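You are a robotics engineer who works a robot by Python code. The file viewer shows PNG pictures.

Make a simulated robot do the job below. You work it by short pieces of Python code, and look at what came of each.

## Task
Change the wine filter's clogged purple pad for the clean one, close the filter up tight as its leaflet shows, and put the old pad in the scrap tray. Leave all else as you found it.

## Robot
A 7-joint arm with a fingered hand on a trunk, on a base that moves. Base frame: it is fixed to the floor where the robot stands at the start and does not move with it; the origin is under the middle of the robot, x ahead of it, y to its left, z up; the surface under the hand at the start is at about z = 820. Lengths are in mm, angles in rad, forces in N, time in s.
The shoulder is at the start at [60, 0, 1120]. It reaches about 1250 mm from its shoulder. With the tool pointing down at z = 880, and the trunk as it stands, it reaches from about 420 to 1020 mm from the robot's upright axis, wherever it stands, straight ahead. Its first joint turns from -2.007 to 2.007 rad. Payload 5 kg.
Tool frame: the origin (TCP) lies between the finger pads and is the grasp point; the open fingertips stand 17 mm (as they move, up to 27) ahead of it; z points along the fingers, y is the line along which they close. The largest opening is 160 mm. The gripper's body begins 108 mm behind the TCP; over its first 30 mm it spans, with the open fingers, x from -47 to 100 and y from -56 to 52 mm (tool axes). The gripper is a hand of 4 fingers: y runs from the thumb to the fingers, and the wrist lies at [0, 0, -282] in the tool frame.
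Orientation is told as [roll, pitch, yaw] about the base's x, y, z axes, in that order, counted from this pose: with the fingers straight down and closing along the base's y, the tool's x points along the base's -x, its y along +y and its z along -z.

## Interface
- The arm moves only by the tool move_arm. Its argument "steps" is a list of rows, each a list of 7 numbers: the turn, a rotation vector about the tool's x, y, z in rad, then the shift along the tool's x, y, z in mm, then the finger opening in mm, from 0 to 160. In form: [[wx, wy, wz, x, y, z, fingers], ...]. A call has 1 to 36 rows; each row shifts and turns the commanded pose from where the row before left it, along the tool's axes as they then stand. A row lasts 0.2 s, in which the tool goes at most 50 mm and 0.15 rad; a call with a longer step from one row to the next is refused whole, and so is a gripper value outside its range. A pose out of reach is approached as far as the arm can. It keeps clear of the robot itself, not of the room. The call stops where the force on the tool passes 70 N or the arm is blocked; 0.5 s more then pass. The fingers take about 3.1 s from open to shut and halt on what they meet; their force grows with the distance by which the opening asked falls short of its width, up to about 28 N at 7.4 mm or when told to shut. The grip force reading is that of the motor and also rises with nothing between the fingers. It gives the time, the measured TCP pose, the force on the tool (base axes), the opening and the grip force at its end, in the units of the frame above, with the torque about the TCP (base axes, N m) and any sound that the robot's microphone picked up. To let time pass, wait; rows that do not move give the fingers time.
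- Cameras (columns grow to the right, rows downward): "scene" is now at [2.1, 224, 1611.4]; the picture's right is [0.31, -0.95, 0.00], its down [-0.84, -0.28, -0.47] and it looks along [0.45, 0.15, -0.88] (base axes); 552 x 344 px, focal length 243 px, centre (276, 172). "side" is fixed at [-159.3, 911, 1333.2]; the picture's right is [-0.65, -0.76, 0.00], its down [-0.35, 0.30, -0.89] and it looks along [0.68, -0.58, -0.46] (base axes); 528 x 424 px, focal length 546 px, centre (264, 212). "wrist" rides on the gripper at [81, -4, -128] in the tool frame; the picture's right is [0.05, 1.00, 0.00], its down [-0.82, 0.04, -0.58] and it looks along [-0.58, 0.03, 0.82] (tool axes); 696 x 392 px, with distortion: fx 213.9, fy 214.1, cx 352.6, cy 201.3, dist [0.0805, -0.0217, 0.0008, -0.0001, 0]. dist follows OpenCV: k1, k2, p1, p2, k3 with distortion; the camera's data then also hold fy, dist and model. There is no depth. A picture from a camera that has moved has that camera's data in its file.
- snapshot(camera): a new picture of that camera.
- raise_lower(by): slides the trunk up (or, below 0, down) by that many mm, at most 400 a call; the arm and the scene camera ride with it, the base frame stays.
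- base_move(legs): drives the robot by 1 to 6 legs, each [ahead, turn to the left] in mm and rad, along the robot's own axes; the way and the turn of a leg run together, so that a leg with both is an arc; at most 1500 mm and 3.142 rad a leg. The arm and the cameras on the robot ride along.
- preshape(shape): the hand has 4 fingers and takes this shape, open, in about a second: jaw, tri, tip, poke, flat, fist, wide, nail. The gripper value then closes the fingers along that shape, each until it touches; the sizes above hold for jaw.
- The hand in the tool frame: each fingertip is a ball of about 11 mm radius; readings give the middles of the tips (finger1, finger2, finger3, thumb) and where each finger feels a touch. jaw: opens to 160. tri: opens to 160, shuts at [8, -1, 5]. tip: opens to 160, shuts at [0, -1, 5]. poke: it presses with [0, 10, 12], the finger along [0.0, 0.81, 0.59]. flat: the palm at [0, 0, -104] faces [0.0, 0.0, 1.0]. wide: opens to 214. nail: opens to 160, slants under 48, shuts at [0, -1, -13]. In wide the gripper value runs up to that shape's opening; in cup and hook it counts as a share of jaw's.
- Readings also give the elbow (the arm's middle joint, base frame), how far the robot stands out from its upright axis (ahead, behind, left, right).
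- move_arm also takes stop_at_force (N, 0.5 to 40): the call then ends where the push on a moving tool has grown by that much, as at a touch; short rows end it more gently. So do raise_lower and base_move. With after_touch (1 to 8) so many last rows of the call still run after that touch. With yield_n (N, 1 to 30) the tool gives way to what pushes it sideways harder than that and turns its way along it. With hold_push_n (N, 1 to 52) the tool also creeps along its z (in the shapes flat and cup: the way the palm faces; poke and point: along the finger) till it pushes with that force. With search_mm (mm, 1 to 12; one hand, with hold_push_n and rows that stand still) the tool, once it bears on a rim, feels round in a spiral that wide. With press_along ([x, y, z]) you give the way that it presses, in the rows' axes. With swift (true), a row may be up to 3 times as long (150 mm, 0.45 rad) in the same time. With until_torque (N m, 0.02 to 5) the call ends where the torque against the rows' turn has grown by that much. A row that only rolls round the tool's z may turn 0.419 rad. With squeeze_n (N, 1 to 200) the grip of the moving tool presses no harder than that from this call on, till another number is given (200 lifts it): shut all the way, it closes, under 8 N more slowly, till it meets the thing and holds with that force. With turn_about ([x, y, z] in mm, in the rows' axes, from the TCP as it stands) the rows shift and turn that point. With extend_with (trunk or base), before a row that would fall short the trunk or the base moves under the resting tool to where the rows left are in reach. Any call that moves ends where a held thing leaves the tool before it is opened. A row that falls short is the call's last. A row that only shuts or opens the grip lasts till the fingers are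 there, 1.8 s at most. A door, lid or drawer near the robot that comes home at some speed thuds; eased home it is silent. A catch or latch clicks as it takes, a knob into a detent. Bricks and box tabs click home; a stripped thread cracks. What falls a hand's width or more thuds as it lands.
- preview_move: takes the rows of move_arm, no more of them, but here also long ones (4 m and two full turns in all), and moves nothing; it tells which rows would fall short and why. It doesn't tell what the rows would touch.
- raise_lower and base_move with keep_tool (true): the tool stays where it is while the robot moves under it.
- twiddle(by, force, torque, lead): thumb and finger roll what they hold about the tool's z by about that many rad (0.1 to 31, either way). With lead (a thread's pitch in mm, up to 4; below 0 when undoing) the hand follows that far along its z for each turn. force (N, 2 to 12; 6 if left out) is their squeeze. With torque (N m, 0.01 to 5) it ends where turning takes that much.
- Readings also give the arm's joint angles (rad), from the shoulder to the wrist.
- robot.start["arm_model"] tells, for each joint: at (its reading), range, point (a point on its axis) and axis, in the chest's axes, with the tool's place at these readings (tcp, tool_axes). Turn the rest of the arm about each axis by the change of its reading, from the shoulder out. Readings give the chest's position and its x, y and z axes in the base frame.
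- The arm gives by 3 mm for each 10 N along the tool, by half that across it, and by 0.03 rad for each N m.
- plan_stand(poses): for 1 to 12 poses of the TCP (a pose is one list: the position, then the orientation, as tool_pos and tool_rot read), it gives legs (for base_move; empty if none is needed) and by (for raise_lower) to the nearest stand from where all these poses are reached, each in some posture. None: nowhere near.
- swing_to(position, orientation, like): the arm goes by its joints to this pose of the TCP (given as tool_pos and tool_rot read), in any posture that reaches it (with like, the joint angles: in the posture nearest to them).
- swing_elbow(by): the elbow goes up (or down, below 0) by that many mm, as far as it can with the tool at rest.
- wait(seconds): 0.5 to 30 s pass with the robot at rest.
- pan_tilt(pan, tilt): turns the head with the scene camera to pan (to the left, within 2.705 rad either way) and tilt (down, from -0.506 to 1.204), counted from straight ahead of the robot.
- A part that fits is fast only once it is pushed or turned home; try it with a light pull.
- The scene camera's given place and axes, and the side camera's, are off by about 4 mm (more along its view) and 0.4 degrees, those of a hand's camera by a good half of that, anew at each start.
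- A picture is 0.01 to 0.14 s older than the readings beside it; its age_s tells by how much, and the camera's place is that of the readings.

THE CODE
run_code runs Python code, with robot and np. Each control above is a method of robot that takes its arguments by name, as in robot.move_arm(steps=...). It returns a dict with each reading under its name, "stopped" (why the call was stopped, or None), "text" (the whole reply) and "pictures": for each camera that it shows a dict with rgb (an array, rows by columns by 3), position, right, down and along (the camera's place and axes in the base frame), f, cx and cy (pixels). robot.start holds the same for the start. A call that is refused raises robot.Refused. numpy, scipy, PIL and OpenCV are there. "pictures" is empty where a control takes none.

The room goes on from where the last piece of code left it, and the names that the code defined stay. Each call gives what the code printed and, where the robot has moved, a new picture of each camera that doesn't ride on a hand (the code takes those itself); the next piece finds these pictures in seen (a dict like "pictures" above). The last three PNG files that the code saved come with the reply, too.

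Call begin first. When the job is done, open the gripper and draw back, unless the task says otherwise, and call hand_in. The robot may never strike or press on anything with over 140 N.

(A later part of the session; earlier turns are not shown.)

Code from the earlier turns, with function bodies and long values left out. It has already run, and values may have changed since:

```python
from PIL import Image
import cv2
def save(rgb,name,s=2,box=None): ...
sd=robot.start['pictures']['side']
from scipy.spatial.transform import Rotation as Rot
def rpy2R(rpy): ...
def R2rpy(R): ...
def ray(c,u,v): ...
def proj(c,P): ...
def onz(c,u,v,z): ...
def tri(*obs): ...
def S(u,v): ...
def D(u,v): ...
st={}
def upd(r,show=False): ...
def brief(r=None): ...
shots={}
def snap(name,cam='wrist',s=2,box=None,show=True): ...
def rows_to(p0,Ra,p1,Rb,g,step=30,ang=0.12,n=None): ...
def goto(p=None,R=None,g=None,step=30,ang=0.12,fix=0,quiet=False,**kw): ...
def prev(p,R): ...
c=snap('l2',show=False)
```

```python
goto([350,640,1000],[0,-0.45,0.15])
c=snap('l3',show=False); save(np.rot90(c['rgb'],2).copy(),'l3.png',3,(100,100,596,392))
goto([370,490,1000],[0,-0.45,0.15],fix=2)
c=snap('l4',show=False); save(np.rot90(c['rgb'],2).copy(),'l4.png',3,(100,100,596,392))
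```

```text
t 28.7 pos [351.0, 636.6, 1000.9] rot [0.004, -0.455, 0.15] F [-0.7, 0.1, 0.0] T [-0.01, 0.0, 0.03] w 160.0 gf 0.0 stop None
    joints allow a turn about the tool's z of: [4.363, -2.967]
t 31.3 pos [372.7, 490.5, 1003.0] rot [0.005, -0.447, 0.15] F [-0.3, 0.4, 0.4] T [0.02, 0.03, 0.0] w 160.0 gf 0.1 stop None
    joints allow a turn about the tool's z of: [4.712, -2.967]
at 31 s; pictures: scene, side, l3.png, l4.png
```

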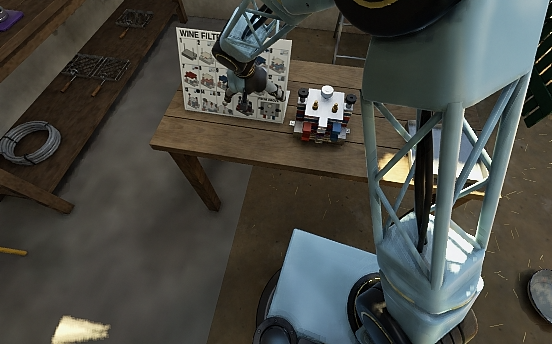

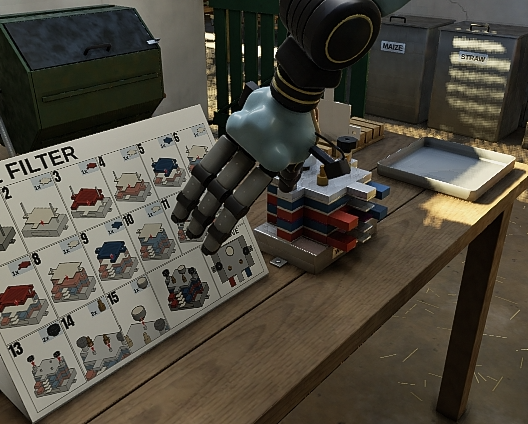

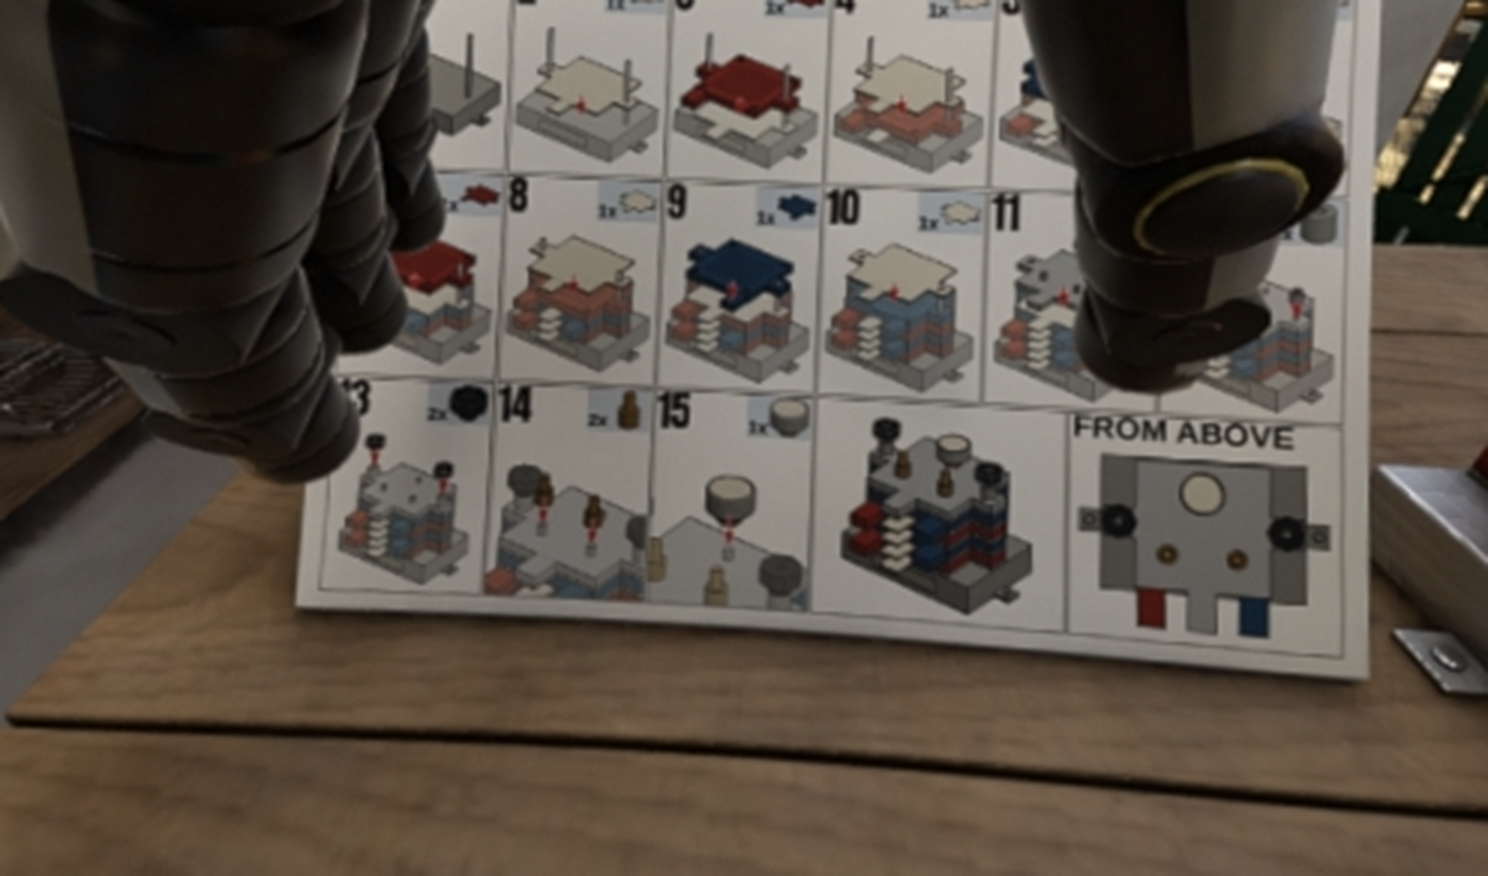

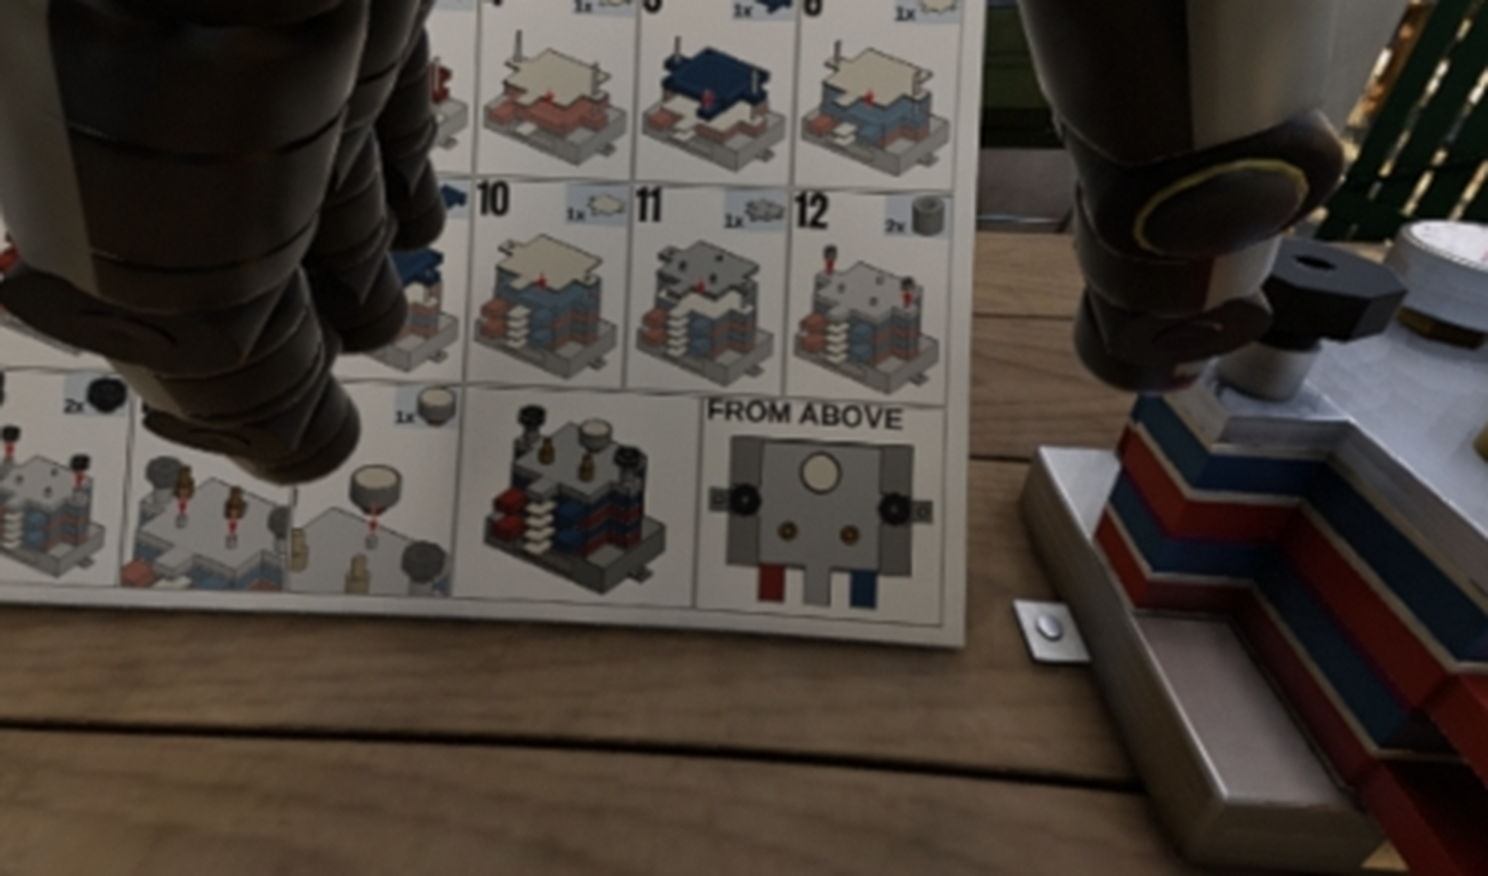

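```python
goto([350,470,1110],[0,-0.2,0.15])
goto([440,255,1110],[0,0,0.14])
for i in range(2):
    brief(upd(robot.wait(seconds=1)))
for i in range(2):
    brief(upd(robot.move_arm(steps=[[0,0,0,0,0,0,160]]*2)))
for d in [(1,0,0),(1,0,0),(1,0,0),(-1,0,0),(-1,0,0),(-1,0,0),(0,0,2),(0,0,-2),(0,2,0),(0,-2,0),(20,0,0),(-20,0,0),(0,0,20),(0,0,-20)]:
    r=upd(robot.move_arm(steps=[[0,0,0,*d,160]]));print(d,r['tool_pos'],r['tool_rot'],r['chest position'])
```

```text
t 32.7 pos [348.8, 471.8, 1108.5] rot [0.001, -0.204, 0.151] F [0.6, 0.3, -1.0] T [0.0, -0.01, 0.01] w 160.0 gf 0.0 stop None
    joints allow a turn about the tool's z of: [4.712, -2.967]
t 34.8 pos [439.3, 253.6, 1112.9] rot [0.001, 0.004, 0.138] F [-0.3, 0.1, 0.4] T [0.03, -0.05, -0.02] w 160.0 gf 0.0 stop None
    joints allow a turn about the tool's z of: [5.236, -1.92]
t 35.8 pos [439.9, 253.6, 1110.7] rot [-0.005, 0.003, 0.136] F [-0.7, 0.0, -0.3] T [0.0, 0.02, 0.0] w 160.0 gf 0.1 stop None
    mean force: [-0.02, -0.14, -0.05]
t 36.8 pos [439.9, 253.6, 1110.7] rot [-0.005, 0.003, 0.136] F [-0.2, 0.0, -0.5] T [0.0, 0.0, -0.01] w 160.0 gf 0.0 stop None
    mean force: [0.12, -0.01, -0.17]
t 37.2 pos [439.9, 253.6, 1110.7] rot [-0.005, 0.003, 0.136] F [0.5, 0.4, -1.0] T [0.03, 0.02, -0.03] w 160.0 gf 0.1 stop None
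    mean force: [-0.32, -0.11, -0.22] | joints allow a turn about the tool's z of: [5.236, -1.92]
t 37.7 pos [439.9, 253.6, 1110.7] rot [-0.005, 0.003, 0.136] F [1.2, 0.1, 1.0] T [0.0, 0.02, -0.04] w 160.0 gf 0.1 stop None
    mean force: [0.17, 0.03, -0.08] | joints allow a turn about the tool's z of: [5.236, -1.92]
(1, 0, 0) [439.0, 251.8, 1111.2] [-0.005, 0.003, 0.136] [-204.3, -0.2, 1119.3]
(1, 0, 0) [439.2, 251.8, 1111.2] [-0.005, 0.003, 0.136] [-204.2, -0.2, 1119.3]
(1, 0, 0) [438.2, 251.4, 1111.1] [-0.005, 0.003, 0.136] [-204.1, -0.2, 1119.3]
(-1, 0, 0) [439.9, 252.4, 1112.3] [-0.005, 0.003, 0.136] [-204.1, -0.2, 1119.3]
(-1, 0, 0) [439.8, 252.4, 1112.4] [-0.005, 0.003, 0.136] [-204.1, -0.2, 1119.3]
(-1, 0, 0) [439.5, 253.7, 1109.7] [-0.005, 0.003, 0.136] [-204.0, -0.1, 1119.3]
(0, 0, 2) [439.1, 253.3, 1109.6] [-0.005, 0.003, 0.136] [-204.1, -0.2, 1119.3]
(0, 0, -2) [440.2, 253.2, 1112.6] [-0.005, 0.002, 0.136] [-204.2, -0.2, 1119.3]
(0, 2, 0) [439.2, 255.9, 1111.7] [-0.005, 0.003, 0.136] [-204.1, -0.1, 1119.3]
(0, -2, 0) [438.7, 254.4, 1112.3] [-0.005, 0.003, 0.136] [-204.2, -0.3, 1119.3]
(20, 0, 0) [418.8, 250.9, 1112.8] [-0.005, 0.002, 0.136] [-204.3, -0.3, 1119.3]
(-20, 0, 0) [439.9, 252.6, 1112.0] [-0.005, 0.003, 0.136] [-204.0, -0.2, 1119.3]
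(0, 0, 20) [440.2, 251.0, 1091.1] [-0.005, 0.003, 0.136] [-204.0, -0.1, 1119.3]
(0, 0, -20) [440.0, 252.7, 1112.5] [-0.005, 0.002, 0.136] [-204.4, 0.5, 1119.8]
at 45 s; pictures: scene, side
```

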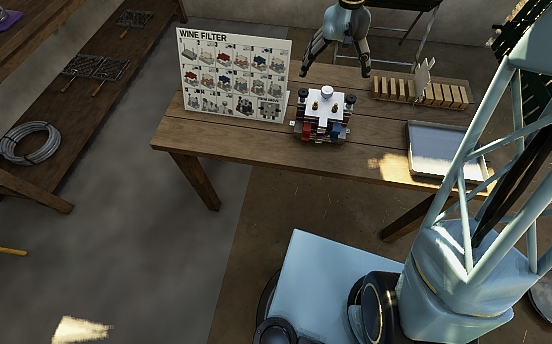

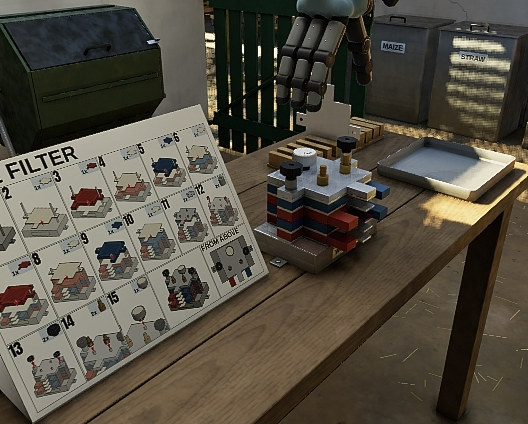

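```python
T={'p':np.array([439.7,252.9,1111.7]),'R':rpy2R([-0.002,0.002,0.137]),'P':0.2,'PR':0.5}
log=[]
def meas(r): return np.array(r['tool_pos'],float),rpy2R(r['tool_rot'])
def fuse(r,reset=False,use=True):
    pm,Rm=meas(r)
    if reset:
        T['p']=pm;T['R']=Rm;T['P']=1.0;T['PR']=1.0;return
    if not use: return
    e=pm-T['p']
    if np.linalg.norm(e)>5: 
        print('  ! tracker jump',e);T['P']=3
    K=T['P']/(T['P']+1.0);T['p']=T['p']+K*e;T['P']*=1-K
    er=Rot.from_matrix(T['R'].T@Rm).as_rotvec()
    if np.linalg.norm(er)>0.025: 
        print('  ! tracker rot jump',er);T['PR']=3
    K=T['PR']/(T['PR']+1.0);T['R']=T['R']@Rot.from_rotvec(K*er).as_matrix();T['PR']*=1-K
    log.append((e,er))
def mv(rows,use=None,**kw):
    r=upd(robot.move_arm(steps=rows,**kw))
    p,R=T['p'].copy(),T['R'].copy();L=0;A=0
    for w in rows:
        p=p+R@np.array(w[3:6]);R=R@Rot.from_rotvec(w[:3]).as_matrix();L+=np.linalg.norm(w[3:6]);A+=np.linalg.norm(w[:3])
    if r['stopped'] or any(k in kw for k in('hold_push_n','yield_n','search_mm','turn_about')):
        pm,Rm=meas(r);T['p']=pm;T['P']=1.0
        if A>0.01 or 'yield_n' in kw: T['R']=Rm;T['PR']=1.0
    else:
        T['p'],T['R']=p,R;T['P']+=0.01+(L*0.002)**2;T['PR']+=0.01+min(0.3,(L*0.001)**2+(A*0.3)**2)
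        if use is None: use=np.linalg.norm(np.array(r['contact_force'])-st.get('F0',0))<3
        if L+A>0: fuse(r,use=use)
    return r
def goto(p=None,R=None,g=None,step=30,ang=0.12,fix=0,quiet=False,**kw):
    p=T['p'].copy() if p is None else np.array(p,float)
    R=T['R'].copy() if R is None else (rpy2R(R) if np.ndim(R)==1 else R)
    if g is not None: st['gc']=g
    for k in range(fix+1):
        rows=rows_to(T['p'],T['R'],p,R,st['gc'],step,ang)
        for i in range(0,len(rows),36):
            r=mv(rows[i:i+36],**kw)
            if r['stopped']: break
        if r['stopped']: break
    if not quiet: brief(r);print('    est',T['p'],R2rpy(T['R']).round(3).tolist())
    return r
def prev(p,R,n=12):
    R=rpy2R(R) if np.ndim(R)==1 else R
    rows=rows_to(T['p'],T['R'],np.array(p,float),R,st['gc'],n=n)
    print(robot.preview_move(steps=rows)['text'].split('\nfingertips')[0])
def snap(name,cam='wrist',s=2,box=None,show=True):
    c=robot.snapshot(camera=cam)['pictures'][cam];c['Tp']=T['p'].copy();c['TR']=T['R'].copy();c['mp']=st['p'].copy();c['mR']=st['R'].copy();shots[name]=c
    if show: save(c['rgb'],name+'.png',s,box)
    return c
goto([470,258,1060],[0,0,0.14],fix=1)
c=snap('m1',s=2)
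print(c['mR'].T@(c['position']-c['mp']), c['mR'].T@c['right'],c['mR'].T@c['down'],c['mR'].T@c['along'])
goto([400,248,1060],[0,0,0.14],fix=1)
c=snap('m2',s=2)
print(c['mR'].T@(c['position']-c['mp']), c['mR'].T@c['right'],c['mR'].T@c['down'],c['mR'].T@c['along'])
print(np.array([l[0] for l in log]),np.array([l[1] for l in log])*1000)
```

```text
t 46.7 pos [469.5, 258.3, 1059.3] rot [-0.005, 0.003, 0.136] F [-0.3, -0.3, 0.3] T [0.03, 0.01, 0.03] w 160.0 gf 0.1 stop None
    joints allow a turn about the tool's z of: [5.236, -2.443]
    est [ 469.92  258.05 1059.89] [-0.001, 0.001, 0.139]
[  81.2    -4.82 -127.93] [0.05 1.   0.  ] [-0.82  0.04 -0.58] [-0.58  0.03  0.82]
t 48.4 pos [399.8, 248.9, 1059.6] rot [0.003, 0.001, 0.147] F [-0.7, -1.1, -0.6] T [-0.02, -0.04, 0.01] w 160.0 gf 0.1 stop None
    joints allow a turn about the tool's z of: [5.236, -2.618]
    est [ 399.97  248.13 1059.94] [0.001, 0.0, 0.141]
[  81.23   -4.59 -127.83] [ 0.05  1.   -0.  ] [-0.81  0.04 -0.58] [-0.58  0.03  0.82]
[[-1.5 -0.3 -2. ]
 [-0.5  0.3 -0.7]
 [ 0.9 -0.2 -2.6]
 [-0.2  0.9 -0.4]] [[ 4.99  5.01  3.99]
 [ 4.99  3.01  3.99]
 [-3.01 -3.99 -6.01]
 [-3.    1.01 -7.  ]]
at 48 s; pictures: scene, side, m1.png, m2.png
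```

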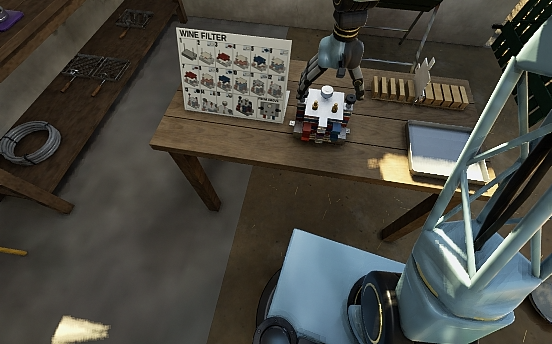

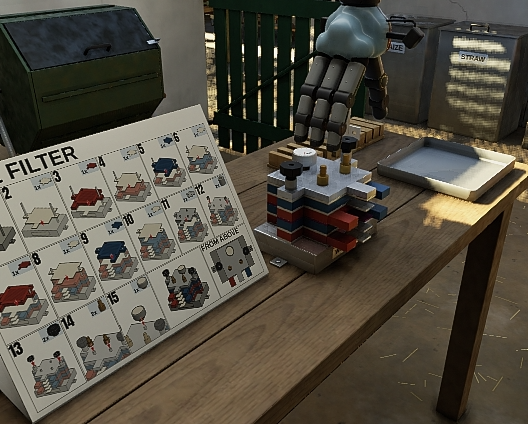

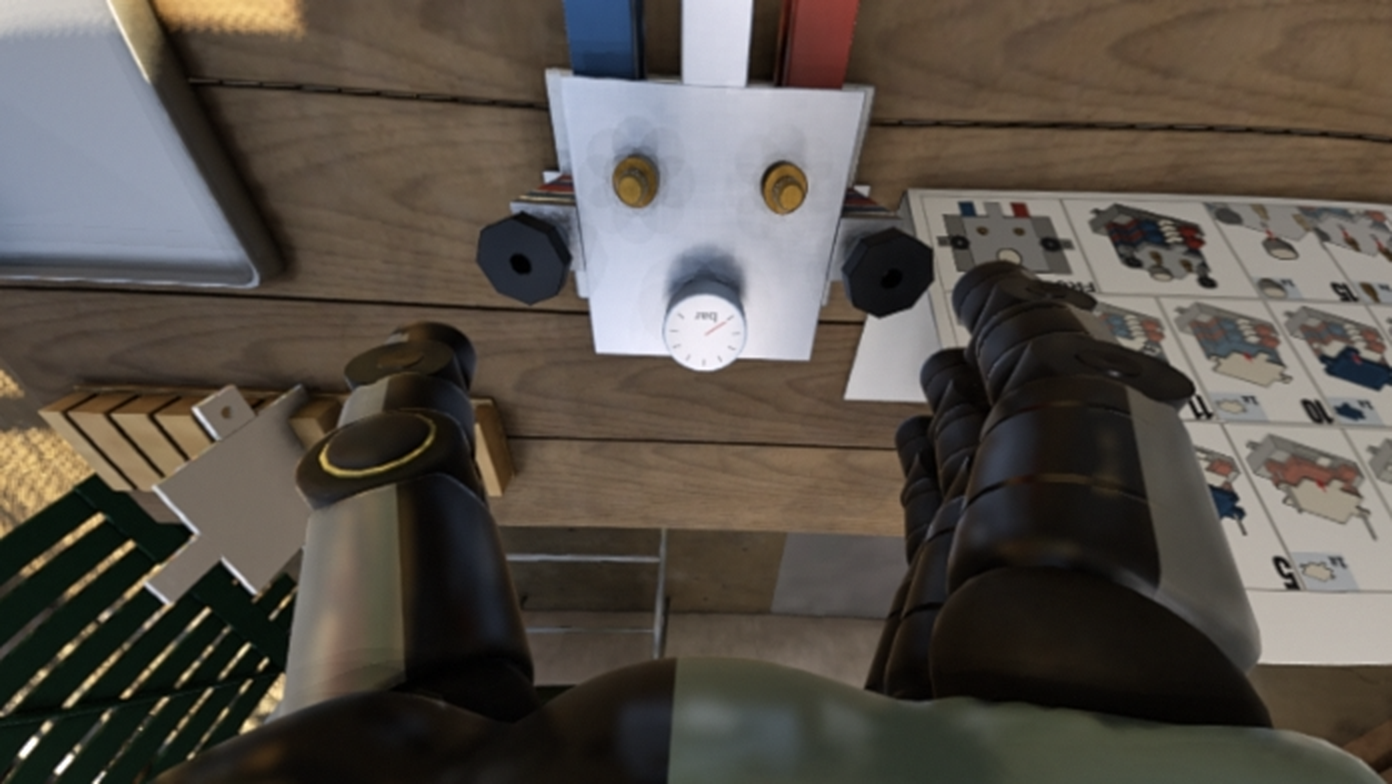

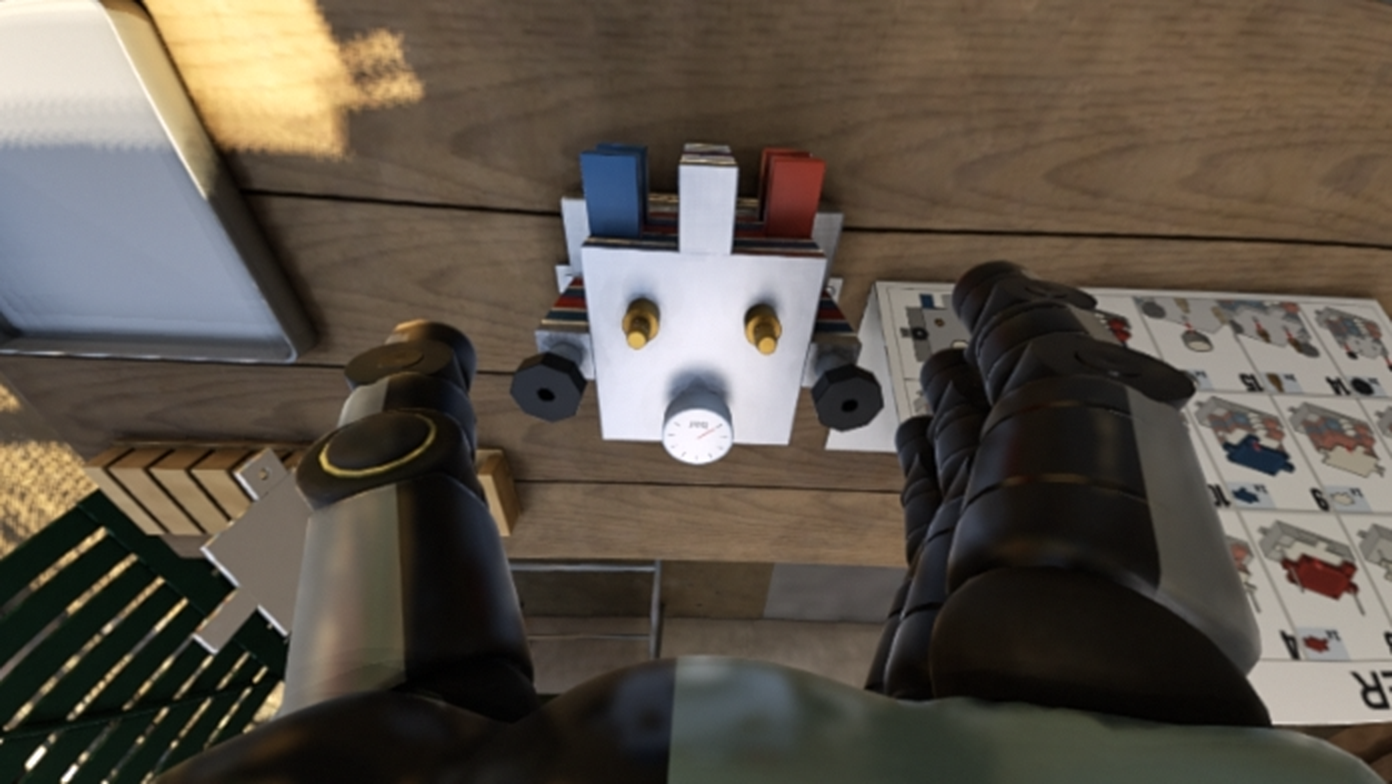

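```python
def fuse(r,reset=False,use=True):
    pm,Rm=meas(r)
    if not use: return
    e=pm-T['p']
    if np.linalg.norm(e)>5: 
        print('  ! tracker jump',e);T['P']=3
    K=T['P']/(T['P']+1.0);T['p']=T['p']+K*e;T['P']*=1-K
    er=Rot.from_matrix(T['R'].T@Rm).as_rotvec()
    if np.linalg.norm(er)>0.025: 
        print('  ! tracker rot jump',er);T['PR']=3
    if np.linalg.norm(er-T.get('er',9))>0.003:
        K=T['PR']/(T['PR']+2.0);T['R']=T['R']@Rot.from_rotvec(K*er).as_matrix();T['PR']*=1-K
    T['er']=Rot.from_matrix(T['R'].T@Rm).as_rotvec()
    log.append((e,er))
Y=0.14
goto([450,230,1080],[0,0,Y+np.pi/2],fix=1);c=snap('m3',s=2)
goto([450,240,1080],[0,0,Y],quiet=True)
goto([450,250,1080],[0,0,Y-np.pi/2],fix=1);c=snap('m4',s=2)
goto([450,250,1080],[0,0,Y-np.pi],fix=1);c=snap('m5',s=2)
print(st['r']['joint angles'])
```

```text
t 52.0 pos [450.1, 229.8, 1079.9] rot [0.002, 0.0, 1.71] F [0.0, 0.3, -0.3] T [-0.01, 0.0, 0.01] w 160.0 gf 0.0 stop None
    joints allow a turn about the tool's z of: [6.283, -1.047]
    est [ 450.01  229.97 1079.99] [0.0, -0.0, 1.711]
t 58.8 pos [450.5, 250.4, 1079.3] rot [-0.002, 0.003, -1.432] F [-0.9, 0.4, -0.7] T [-0.03, 0.01, -0.01] w 160.0 gf 0.0 stop None
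    joints allow a turn about the tool's z of: [3.665, -4.189]
    est [ 450.06  250.05 1079.92] [0.0, 0.0, -1.431]
t 62.4 pos [451.5, 249.9, 1080.8] rot [0.0, -0.002, -2.999] F [0.1, -0.6, -0.5] T [0.01, 0.0, 0.04] w 160.0 gf 0.0 stop None
    joints allow a turn about the tool's z of: [2.094, -5.76]
    est [ 450.16  249.99 1080.09] [0.0, 0.0, -3.002]
[-0.71, 0.417, -0.407, 1.726, 0.187, 1.038, 1.669]
at 62 s; pictures: scene, side, m3.png, m4.png, m5.png
```

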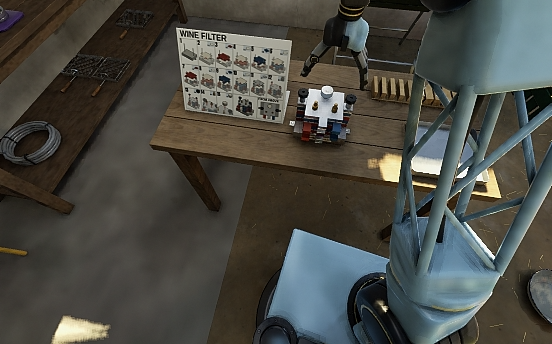

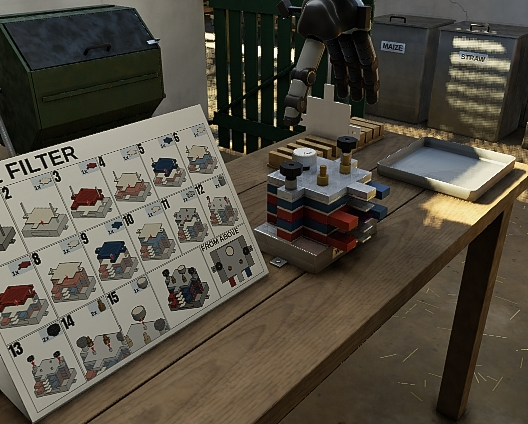

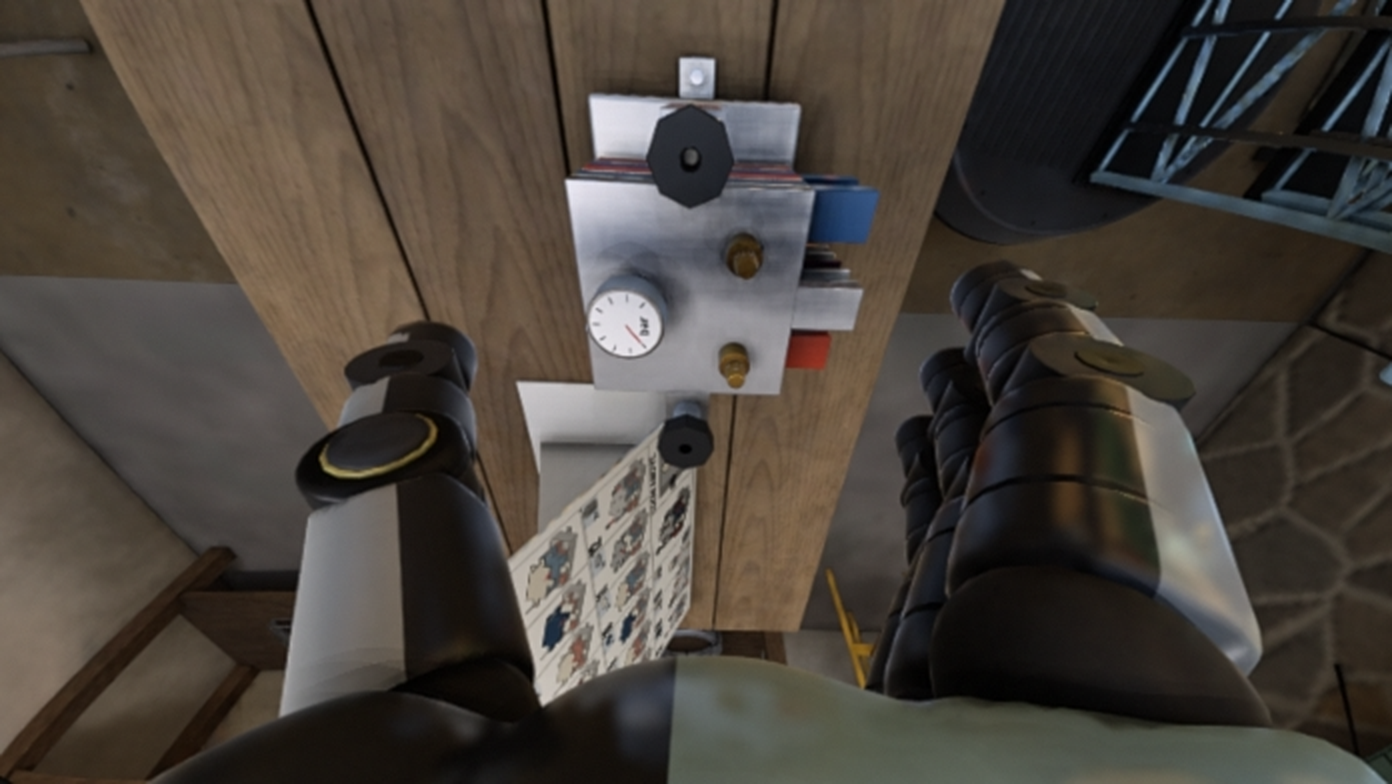

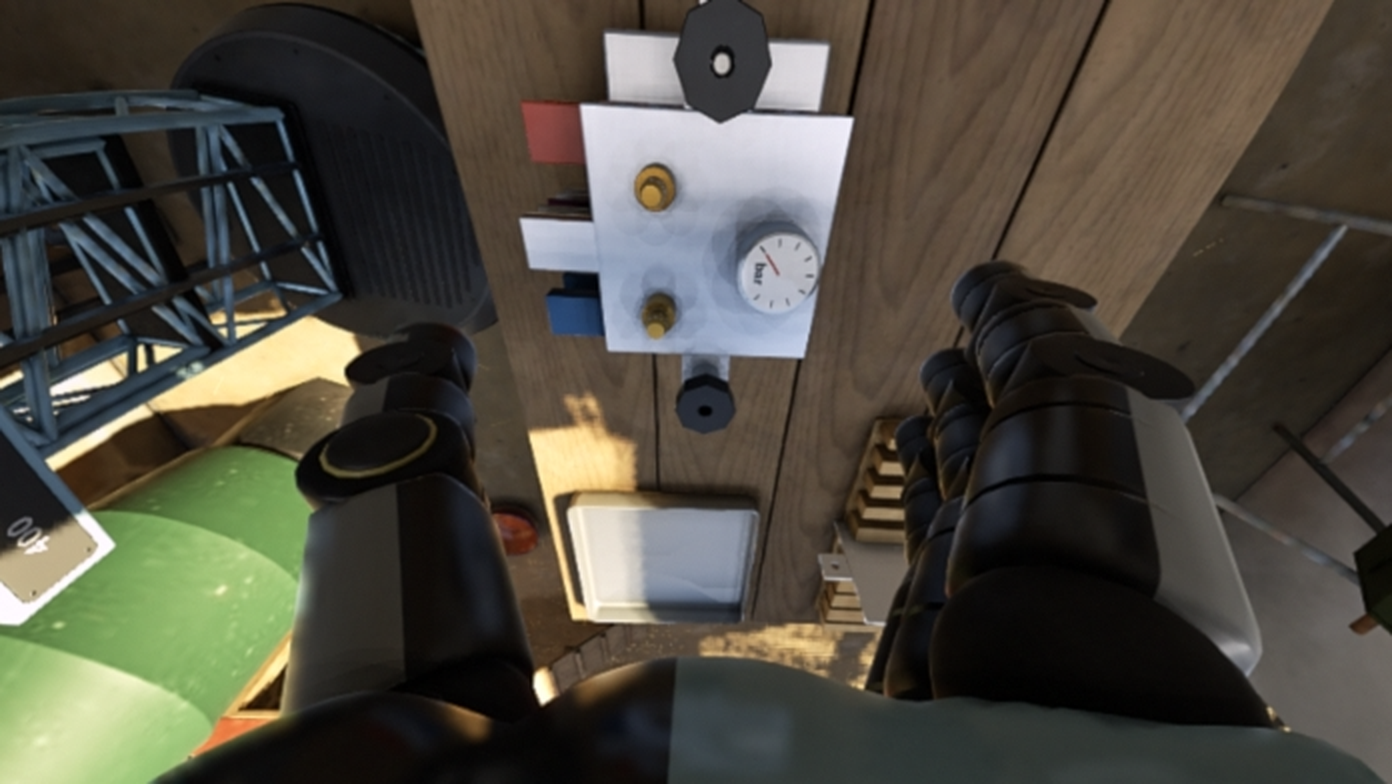

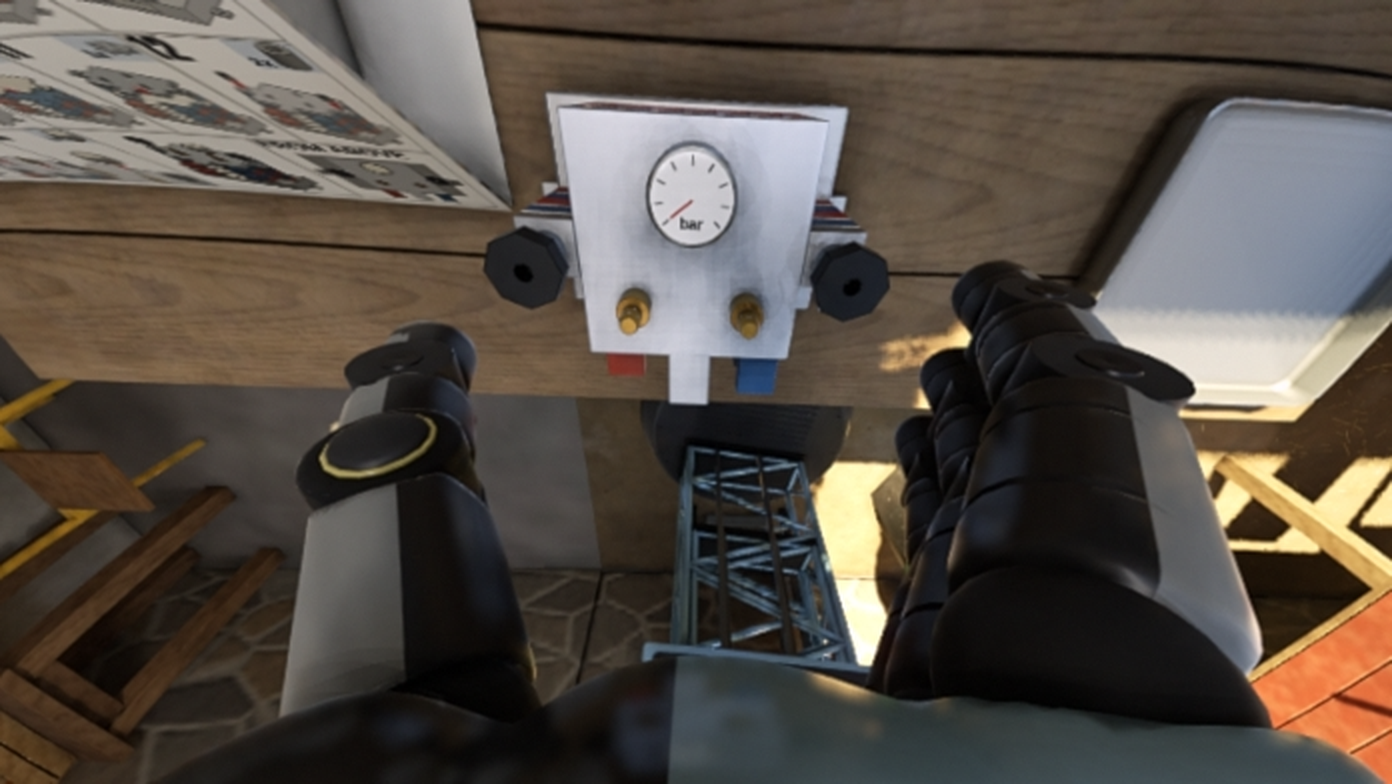

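```python
from scipy.optimize import least_squares
obs={'m1':dict(FR=(561,77),FL=(865,92),BR=(596,353),BL=(810,360),KR=(520,263),KL=(891,278),bFR=(545,69),bFL=(874,86)),
'm2':dict(FR=(582,247),FL=(826,257),BR=(603,439),BL=(788,444),KR=(546,394),KL=(850,405),bFR=(561,197),bFL=(843,214),tR=(679,165),tL=(738,167)),
'm3':dict(BR=(566,179),FR=(813,190),FL=(779,394),BL=(595,389),KR=(690,157),KL=(685,449),bBR=(589,94),bFR=(800,104),tR=(862,289),tL=(853,331)),
'm4':dict(FL=(580,104),BL=(852,117),BR=(804,358),FR=(608,350),KL=(722,61),KR=(705,411),bFL=(604,32),bBL=(830,43),tL=(520,217),tR=(531,268)),
'm5':dict(BL=(558,108),BR=(827,121),FL=(591,351),FR=(787,358),KL=(523,272),KR=(851,287),bBL=(546,93),bBR=(848,107),tL=(670,403),tR=(707,404))}
obs={k:{n:(u/2-.5,v/2-.5) for n,(u,v) in d.items()} for k,d in obs.items()}
obs['w3']={n:(200+u/4-.5,40+v/4-.5) for n,(u,v) in dict(FR=(341,551),FL=(862,571),BR=(425,716),BL=(762,727),KR=(320,780),KL=(861,798),tR=(545,466),tL=(674,471),bFR=(266,238),bFL=(950,275)).items()}
shots['w3']['Tp']=np.array([332.4,239.7,990.3]);shots['w3']['TR']=rpy2R([-0.001,-0.559,0.14])
Cs=[c['mR'].T@np.stack([c['right'],c['down'],c['along']],1) for k,c in shots.items() if 'mR' in c]
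HR0=Rot.from_matrix(np.array(Cs)).mean().as_matrix();Hp0=np.mean([c['mR'].T@(c['position']-c['mp']) for k,c in shots.items() if 'mR' in c],0)
print(HR0,Hp0)
H={'R':HR0,'p':Hp0}
def cam(c,HR=None,Hp=None,d=np.zeros(6)):
    HR=H['R'] if HR is None else HR;Hp=H['p'] if Hp is None else Hp
    R=c['TR']@Rot.from_rotvec(d[3:]).as_matrix();M=R@HR
    o=dict(c);o.update(position=c['Tp']+d[:3]+R@Hp,right=M[:,0],down=M[:,1],along=M[:,2]);return o
names=sorted({n for d in obs.values() for n in d});views=list(obs)
P0=np.array([tri(*[(cam(shots[k]),*obs[k][n]) for k in views if n in obs[k]])[0] for n in names])
def res(x):
    HR=HR0@Rot.from_rotvec(x[3:6]).as_matrix();Hp=Hp0+x[:3];out=[x[:3]/2.5,x[3:6]/0.005]
    P=x[6+6*len(views):].reshape(-1,3)
    for i,k in enumerate(views):
        d=x[6+6*i:12+6*i];c=cam(shots[k],HR,Hp,d);f=2 if k=='w3' else 1
        out+=[d[:3]/0.5/f,d[3:]/0.002/f]
        for n,uv in obs[k].items(): out.append((proj(c,P[names.index(n)])[0]-uv)/0.4)
    return np.concatenate(out)
s=least_squares(res,np.r_[np.zeros(6+6*len(views)),P0.ravel()],loss='soft_l1',x_scale='jac')
x=s.x;print('cost',s.cost,len(s.fun),x[:3],x[3:6]*1000)
DV={}
for i,k in enumerate(views): DV[k]=x[6+6*i:12+6*i];print(k,x[6+6*i:9+6*i],x[9+6*i:12+6*i]*1000)
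PT=dict(zip(names,x[6+6*len(views):].reshape(-1,3)))
H['R']=HR0@Rot.from_rotvec(x[3:6]).as_matrix();H['p']=Hp0+x[:3]
C=(PT['KL']+PT['KR'])/2;dv=PT['KL']-PT['KR'];Y=np.arctan2(-dv[0],dv[1]);print(C,Y,np.linalg.norm(dv))
RF=Rot.from_euler('z',Y).as_matrix();CF=np.array([C[0],C[1],0])
for n in names: print(n,PT[n],RF.T@(PT[n]-CF))
```

```text
[[ 0.05 -0.82 -0.58]
 [ 1.    0.04  0.03]
 [-0.   -0.58  0.82]] [  81.23   -4.06 -128.14]
cost 27.78236399538182 158 [-1.72  1.85 -2.26] [ 2.58 -0.33  0.08]
m1 [-0.25 -0.44 -0.39] [0.86 0.28 0.2 ]
m2 [ 0.23  0.17 -0.17] [-0.76 -0.63 -1.9 ]
m3 [-0.08  0.7   0.19] [-0.47 -0.29  0.47]
m4 [ 0.13  0.21 -0.1 ] [0.29 0.01 0.8 ]
m5 [ 0.09 -0.25  0.44] [0.3  1.09 0.32]
w3 [-0.54 -1.45  0.23] [-0.08  0.92 -0.91]
[453.55 257.01 996.38] 0.1486189231965545 165.60990524920425
BL [508.73 332.24 953.73] [ 65.71  66.23 953.73]
BR [528.83 201.63 954.36] [ 66.24 -65.91 954.36]
FL [378.51 312.45 953.06] [-66.    65.94 953.06]
FR [398.57 182.02 953.31] [-65.49 -66.02 953.31]
KL [441.29 338.9  996.26] [  0.    82.8  996.26]
KR [465.82 175.11 996.5 ] [ -0.  -82.8 996.5]
bBL [507.64 365.68 856.15] [ 69.58  99.46 856.15]
bBR [538.41 168.34 854.5 ] [  70.79 -100.25  854.5 ]
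bFL [370.33 344.36 856.31] [-69.37  98.71 856.31]
bFR [399.81 147.01 855.23] [ -69.44 -100.83  855.23]
tL [346.27 255.14 953.17] [-106.38   14.04  953.17]
tR [350.88 227.86 953.01] [-105.86  -13.62  953.01]
at 62 s; pictures: none, as the robot has not moved
```

```python
def Fw(u,v,z): return CF+RF@np.array([u,v,z],float)
def toF(P): return RF.T@(np.array(P)-CF)
def onplane(c,px,P0,n):
    o,d=ray(c,*px);return o+d*((P0-o)@n)/(d@n)
def rect(c,O,ex,ey,xr,yr,s=4,grid=10,name=None,gain=1.0):
    # rectified view of plane O+x*ex+y*ey ; picture right=+x, up=+y
    xs=np.arange(xr[0]*s,xr[1]*s)/s+0.5/s;ys=(np.arange(yr[0]*s,yr[1]*s)/s+0.5/s)[::-1]
    X,Yy=np.meshgrid(xs,ys);P=O+X.reshape(-1,1)*ex+Yy.reshape(-1,1)*ey
    uv=proj(c,P).reshape(*X.shape,2).astype(np.float32)
    im=cv2.remap(c['rgb'],uv[...,0],uv[...,1],cv2.INTER_CUBIC)
    if gain!=1: im=(255*(im/255.)**(1/gain)).astype(np.uint8)
    raw=im.copy()
    if grid:
        for x in range(int(np.ceil(xr[0]/grid))*grid,int(xr[1]),grid):
            for y in range(int(np.ceil(yr[0]/grid))*grid,int(yr[1]),grid):
                cv2.circle(im,(int((x-xr[0])*s),int((yr[1]-y)*s)),1,(0,255,0),-1)
            if (x//grid)%2==0: cv2.putText(im,str(x),(int((x-xr[0])*s)-10,12),0,0.4,(255,255,0),1)
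        for y in range(int(np.ceil(yr[0]/grid))*grid,int(yr[1]),grid): cv2.putText(im,str(y),(0,int((yr[1]-y)*s)+4),0,0.4,(255,255,0),1)
    if name: Image.fromarray(im).save(name)
    return im
EU,EV,EZ=RF[:,0],RF[:,1],RF[:,2]
c=cam(shots['w3'],d=DV['w3'])
a=rect(c,Fw(-106,0,0),-EV,EZ,(-80,80),(840,970),s=7,name='a.png',gain=1.5)
a=rect(c,Fw(0,0,0),-EV,EZ,(-120,120),(930,1020),s=6,name='b.png',gain=1.8)
c=cam(shots['m4'],d=DV['m4'])
a=rect(c,Fw(0,0,996.3),-EV,EU,(-120,120),(-80,80),s=5,name='c.png',gain=1.5)
```

```text
at 62 s; pictures: a.png, b.png, c.png
```

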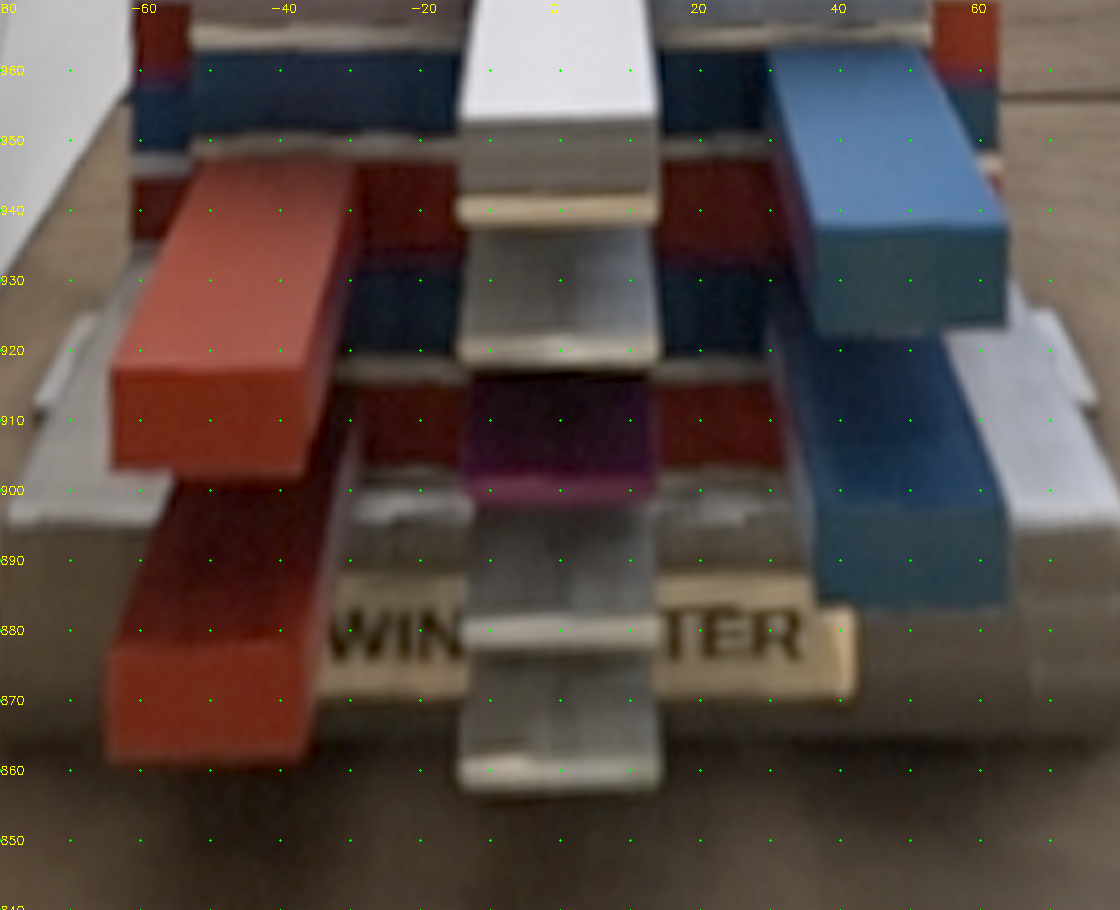

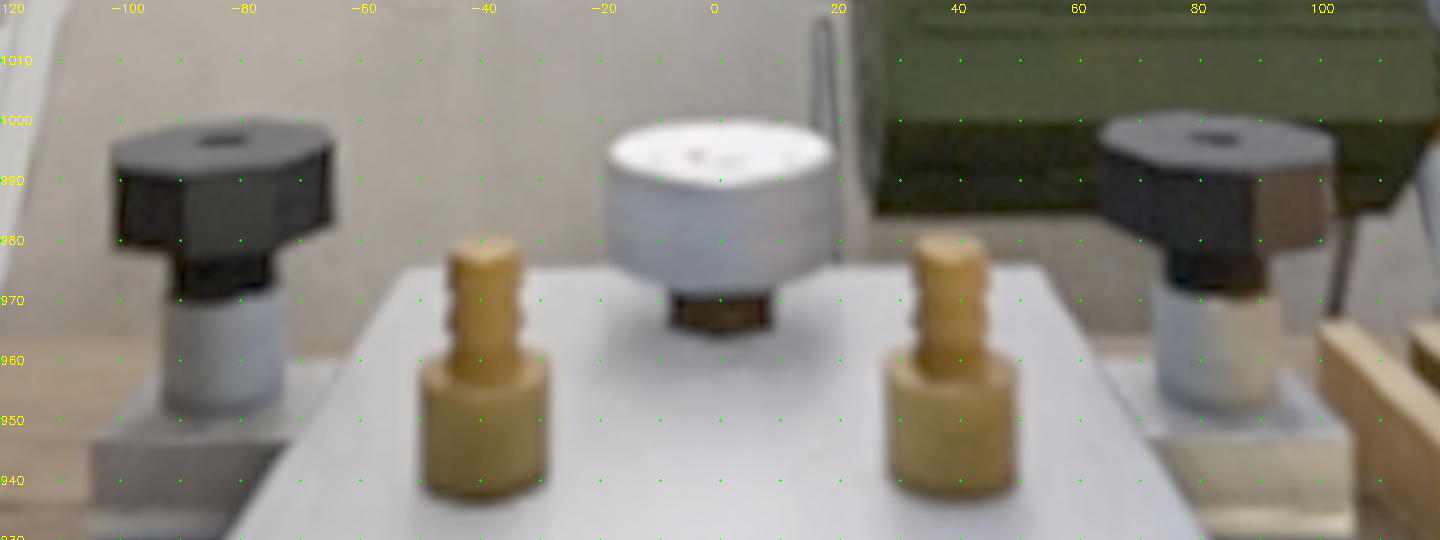

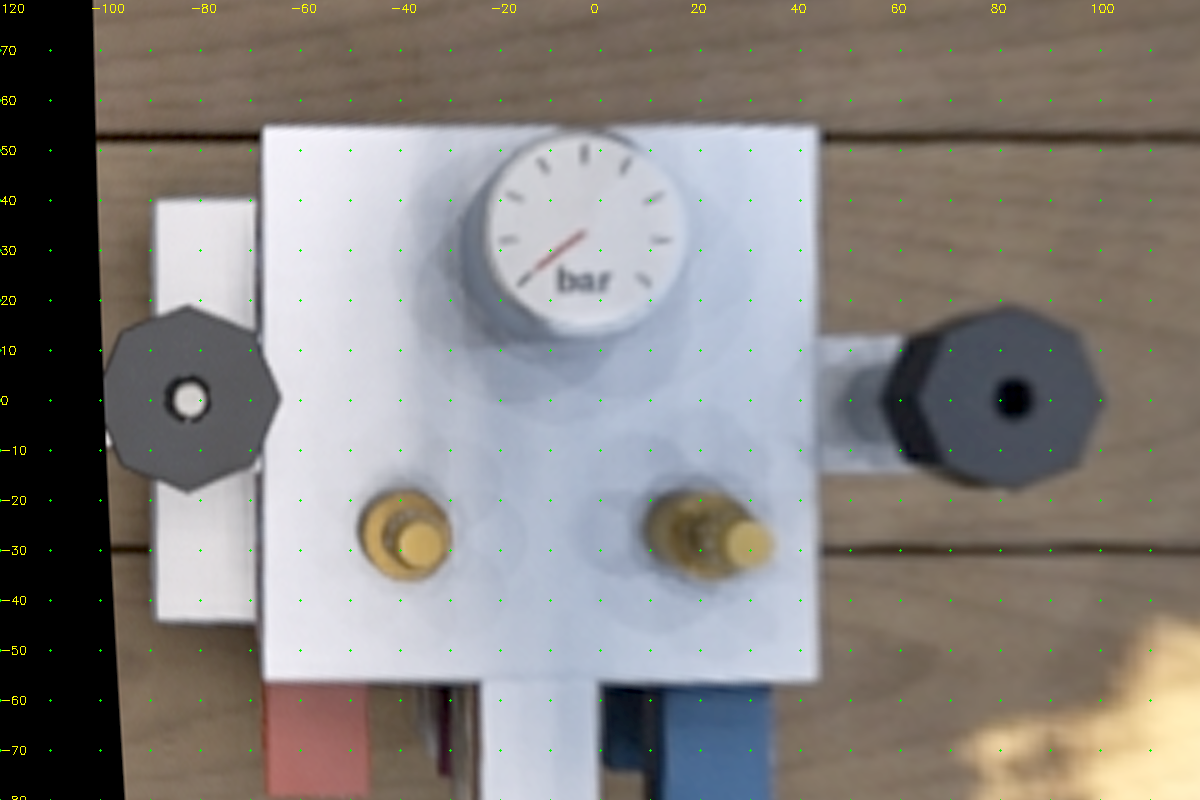

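```python
goto([400,300,1150],[0,0,Y-np.pi/2],quiet=True)
Rs=np.stack([-sd['along'],-sd['right'],sd['down']],1);Rs=Rot.from_matrix(Rs).as_matrix()
ps=sd['position']+430*sd['along']+40*sd['down'];print(ps,R2rpy(Rs))
prev(ps,Rs)
```

```text
[ 117.51  674.52 1100.91] [ 0.    0.48 -0.71]
every row is in reach
at 66 s; pictures: scene, side
```

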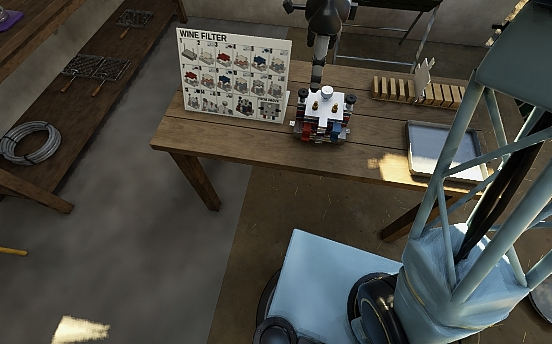

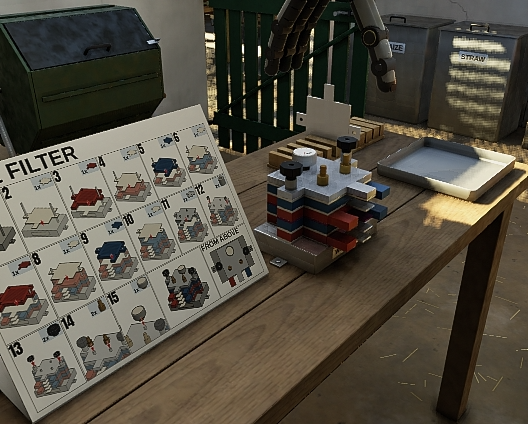

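```python
goto(ps,Rs)
def grip(g,n=1,quiet=True,**kw):
    st['gc']=g
    r=mv([[0,0,0,0,0,0,g]]*n,**kw)
    if not quiet: brief(r);print('   ',r['fingertips'])
    return r
def shape(s):
    r=upd(robot.preshape(shape=s));st['gc']=160 if s!='wide' else 214;return r
def handview(label):
    c=robot.snapshot(camera='side')['pictures']['side']
    im=rect(c,T['p'],-T['R'][:,1],-T['R'][:,2],(-120,120),(-30,130),s=3,grid=10,gain=1.6)
    cv2.putText(im,label,(40,40),0,0.8,(255,0,0),2);print(label,st['r']['gripper_width'],st['r']['fingertips']);return im
ims=[]
ims.append(handview('jaw160'))
grip(132,2);ims.append(handview('jaw132'))
grip(28,4);ims.append(handview('jaw28'))
grip(4,2);ims.append(handview('jaw4'))
Image.fromarray(np.vstack([np.hstack(ims[:2]),np.hstack(ims[2:])])).save('a.png')
ims=[]
shape('tip');grip(132,2);ims.append(handview('tip132'))
grip(30,4);ims.append(handview('tip30'))
shape('tri');grip(30,5);ims.append(handview('tri30'))
shape('nail');grip(30,5);ims.append(handview('nail30'))
Image.fromarray(np.vstack([np.hstack(ims[:2]),np.hstack(ims[2:])])).save('b.png')
```

```text
t 69.5 pos [119.0, 674.3, 1101.8] rot [0.001, 0.477, -0.711] F [0.1, -0.1, -0.7] T [0.02, 0.01, 0.0] w 160.0 gf 0.1 stop None
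    joints allow a turn about the tool's z of: [3.316, -4.014]
    est [ 118.27  674.41 1101.36] [0.0, 0.476, -0.708]
jaw160 160.0 [[29.3, 89.7, 6.2], [0.2, 89.7, 5.4], [-29.6, 89.3, 6.3], [0.2, -92.1, 4.3]]
jaw132 130.2 [[29.8, 76.2, 6.8], [0.0, 75.7, 6.9], [-30.8, 76.2, 6.7], [-0.8, -77.7, 4.4]]
jaw28 28.4 [[29.4, 23.9, 5.3], [-0.7, 25.0, 5.9], [-30.0, 24.0, 5.8], [0.0, -26.7, 4.0]]
jaw4 3.6 [[29.5, 12.9, 6.2], [-0.4, 13.0, 6.2], [-29.7, 13.2, 5.7], [-0.8, -13.0, 3.6]]
tip132 130.5 [[30.2, 124.2, -14.6], [0.4, 76.1, 6.1], [-30.4, 121.5, -12.1], [-0.9, -78.5, 3.2]]
tip30 29.7 [[29.6, 124.3, -15.1], [-0.3, 25.3, 6.6], [-29.9, 125.2, -14.2], [0.2, -27.7, 4.4]]
tri30 31.0 [[30.6, 25.1, 6.0], [-0.3, 25.5, 5.9], [-29.9, 125.2, -14.2], [-0.3, -29.1, 3.9]]
nail30 29.5 [[30.7, 125.1, -15.2], [0.8, 25.0, -11.4], [-29.9, 125.2, -14.2], [-0.2, -27.9, -13.5]]
at 91 s; pictures: scene, side, a.png, b.png
```

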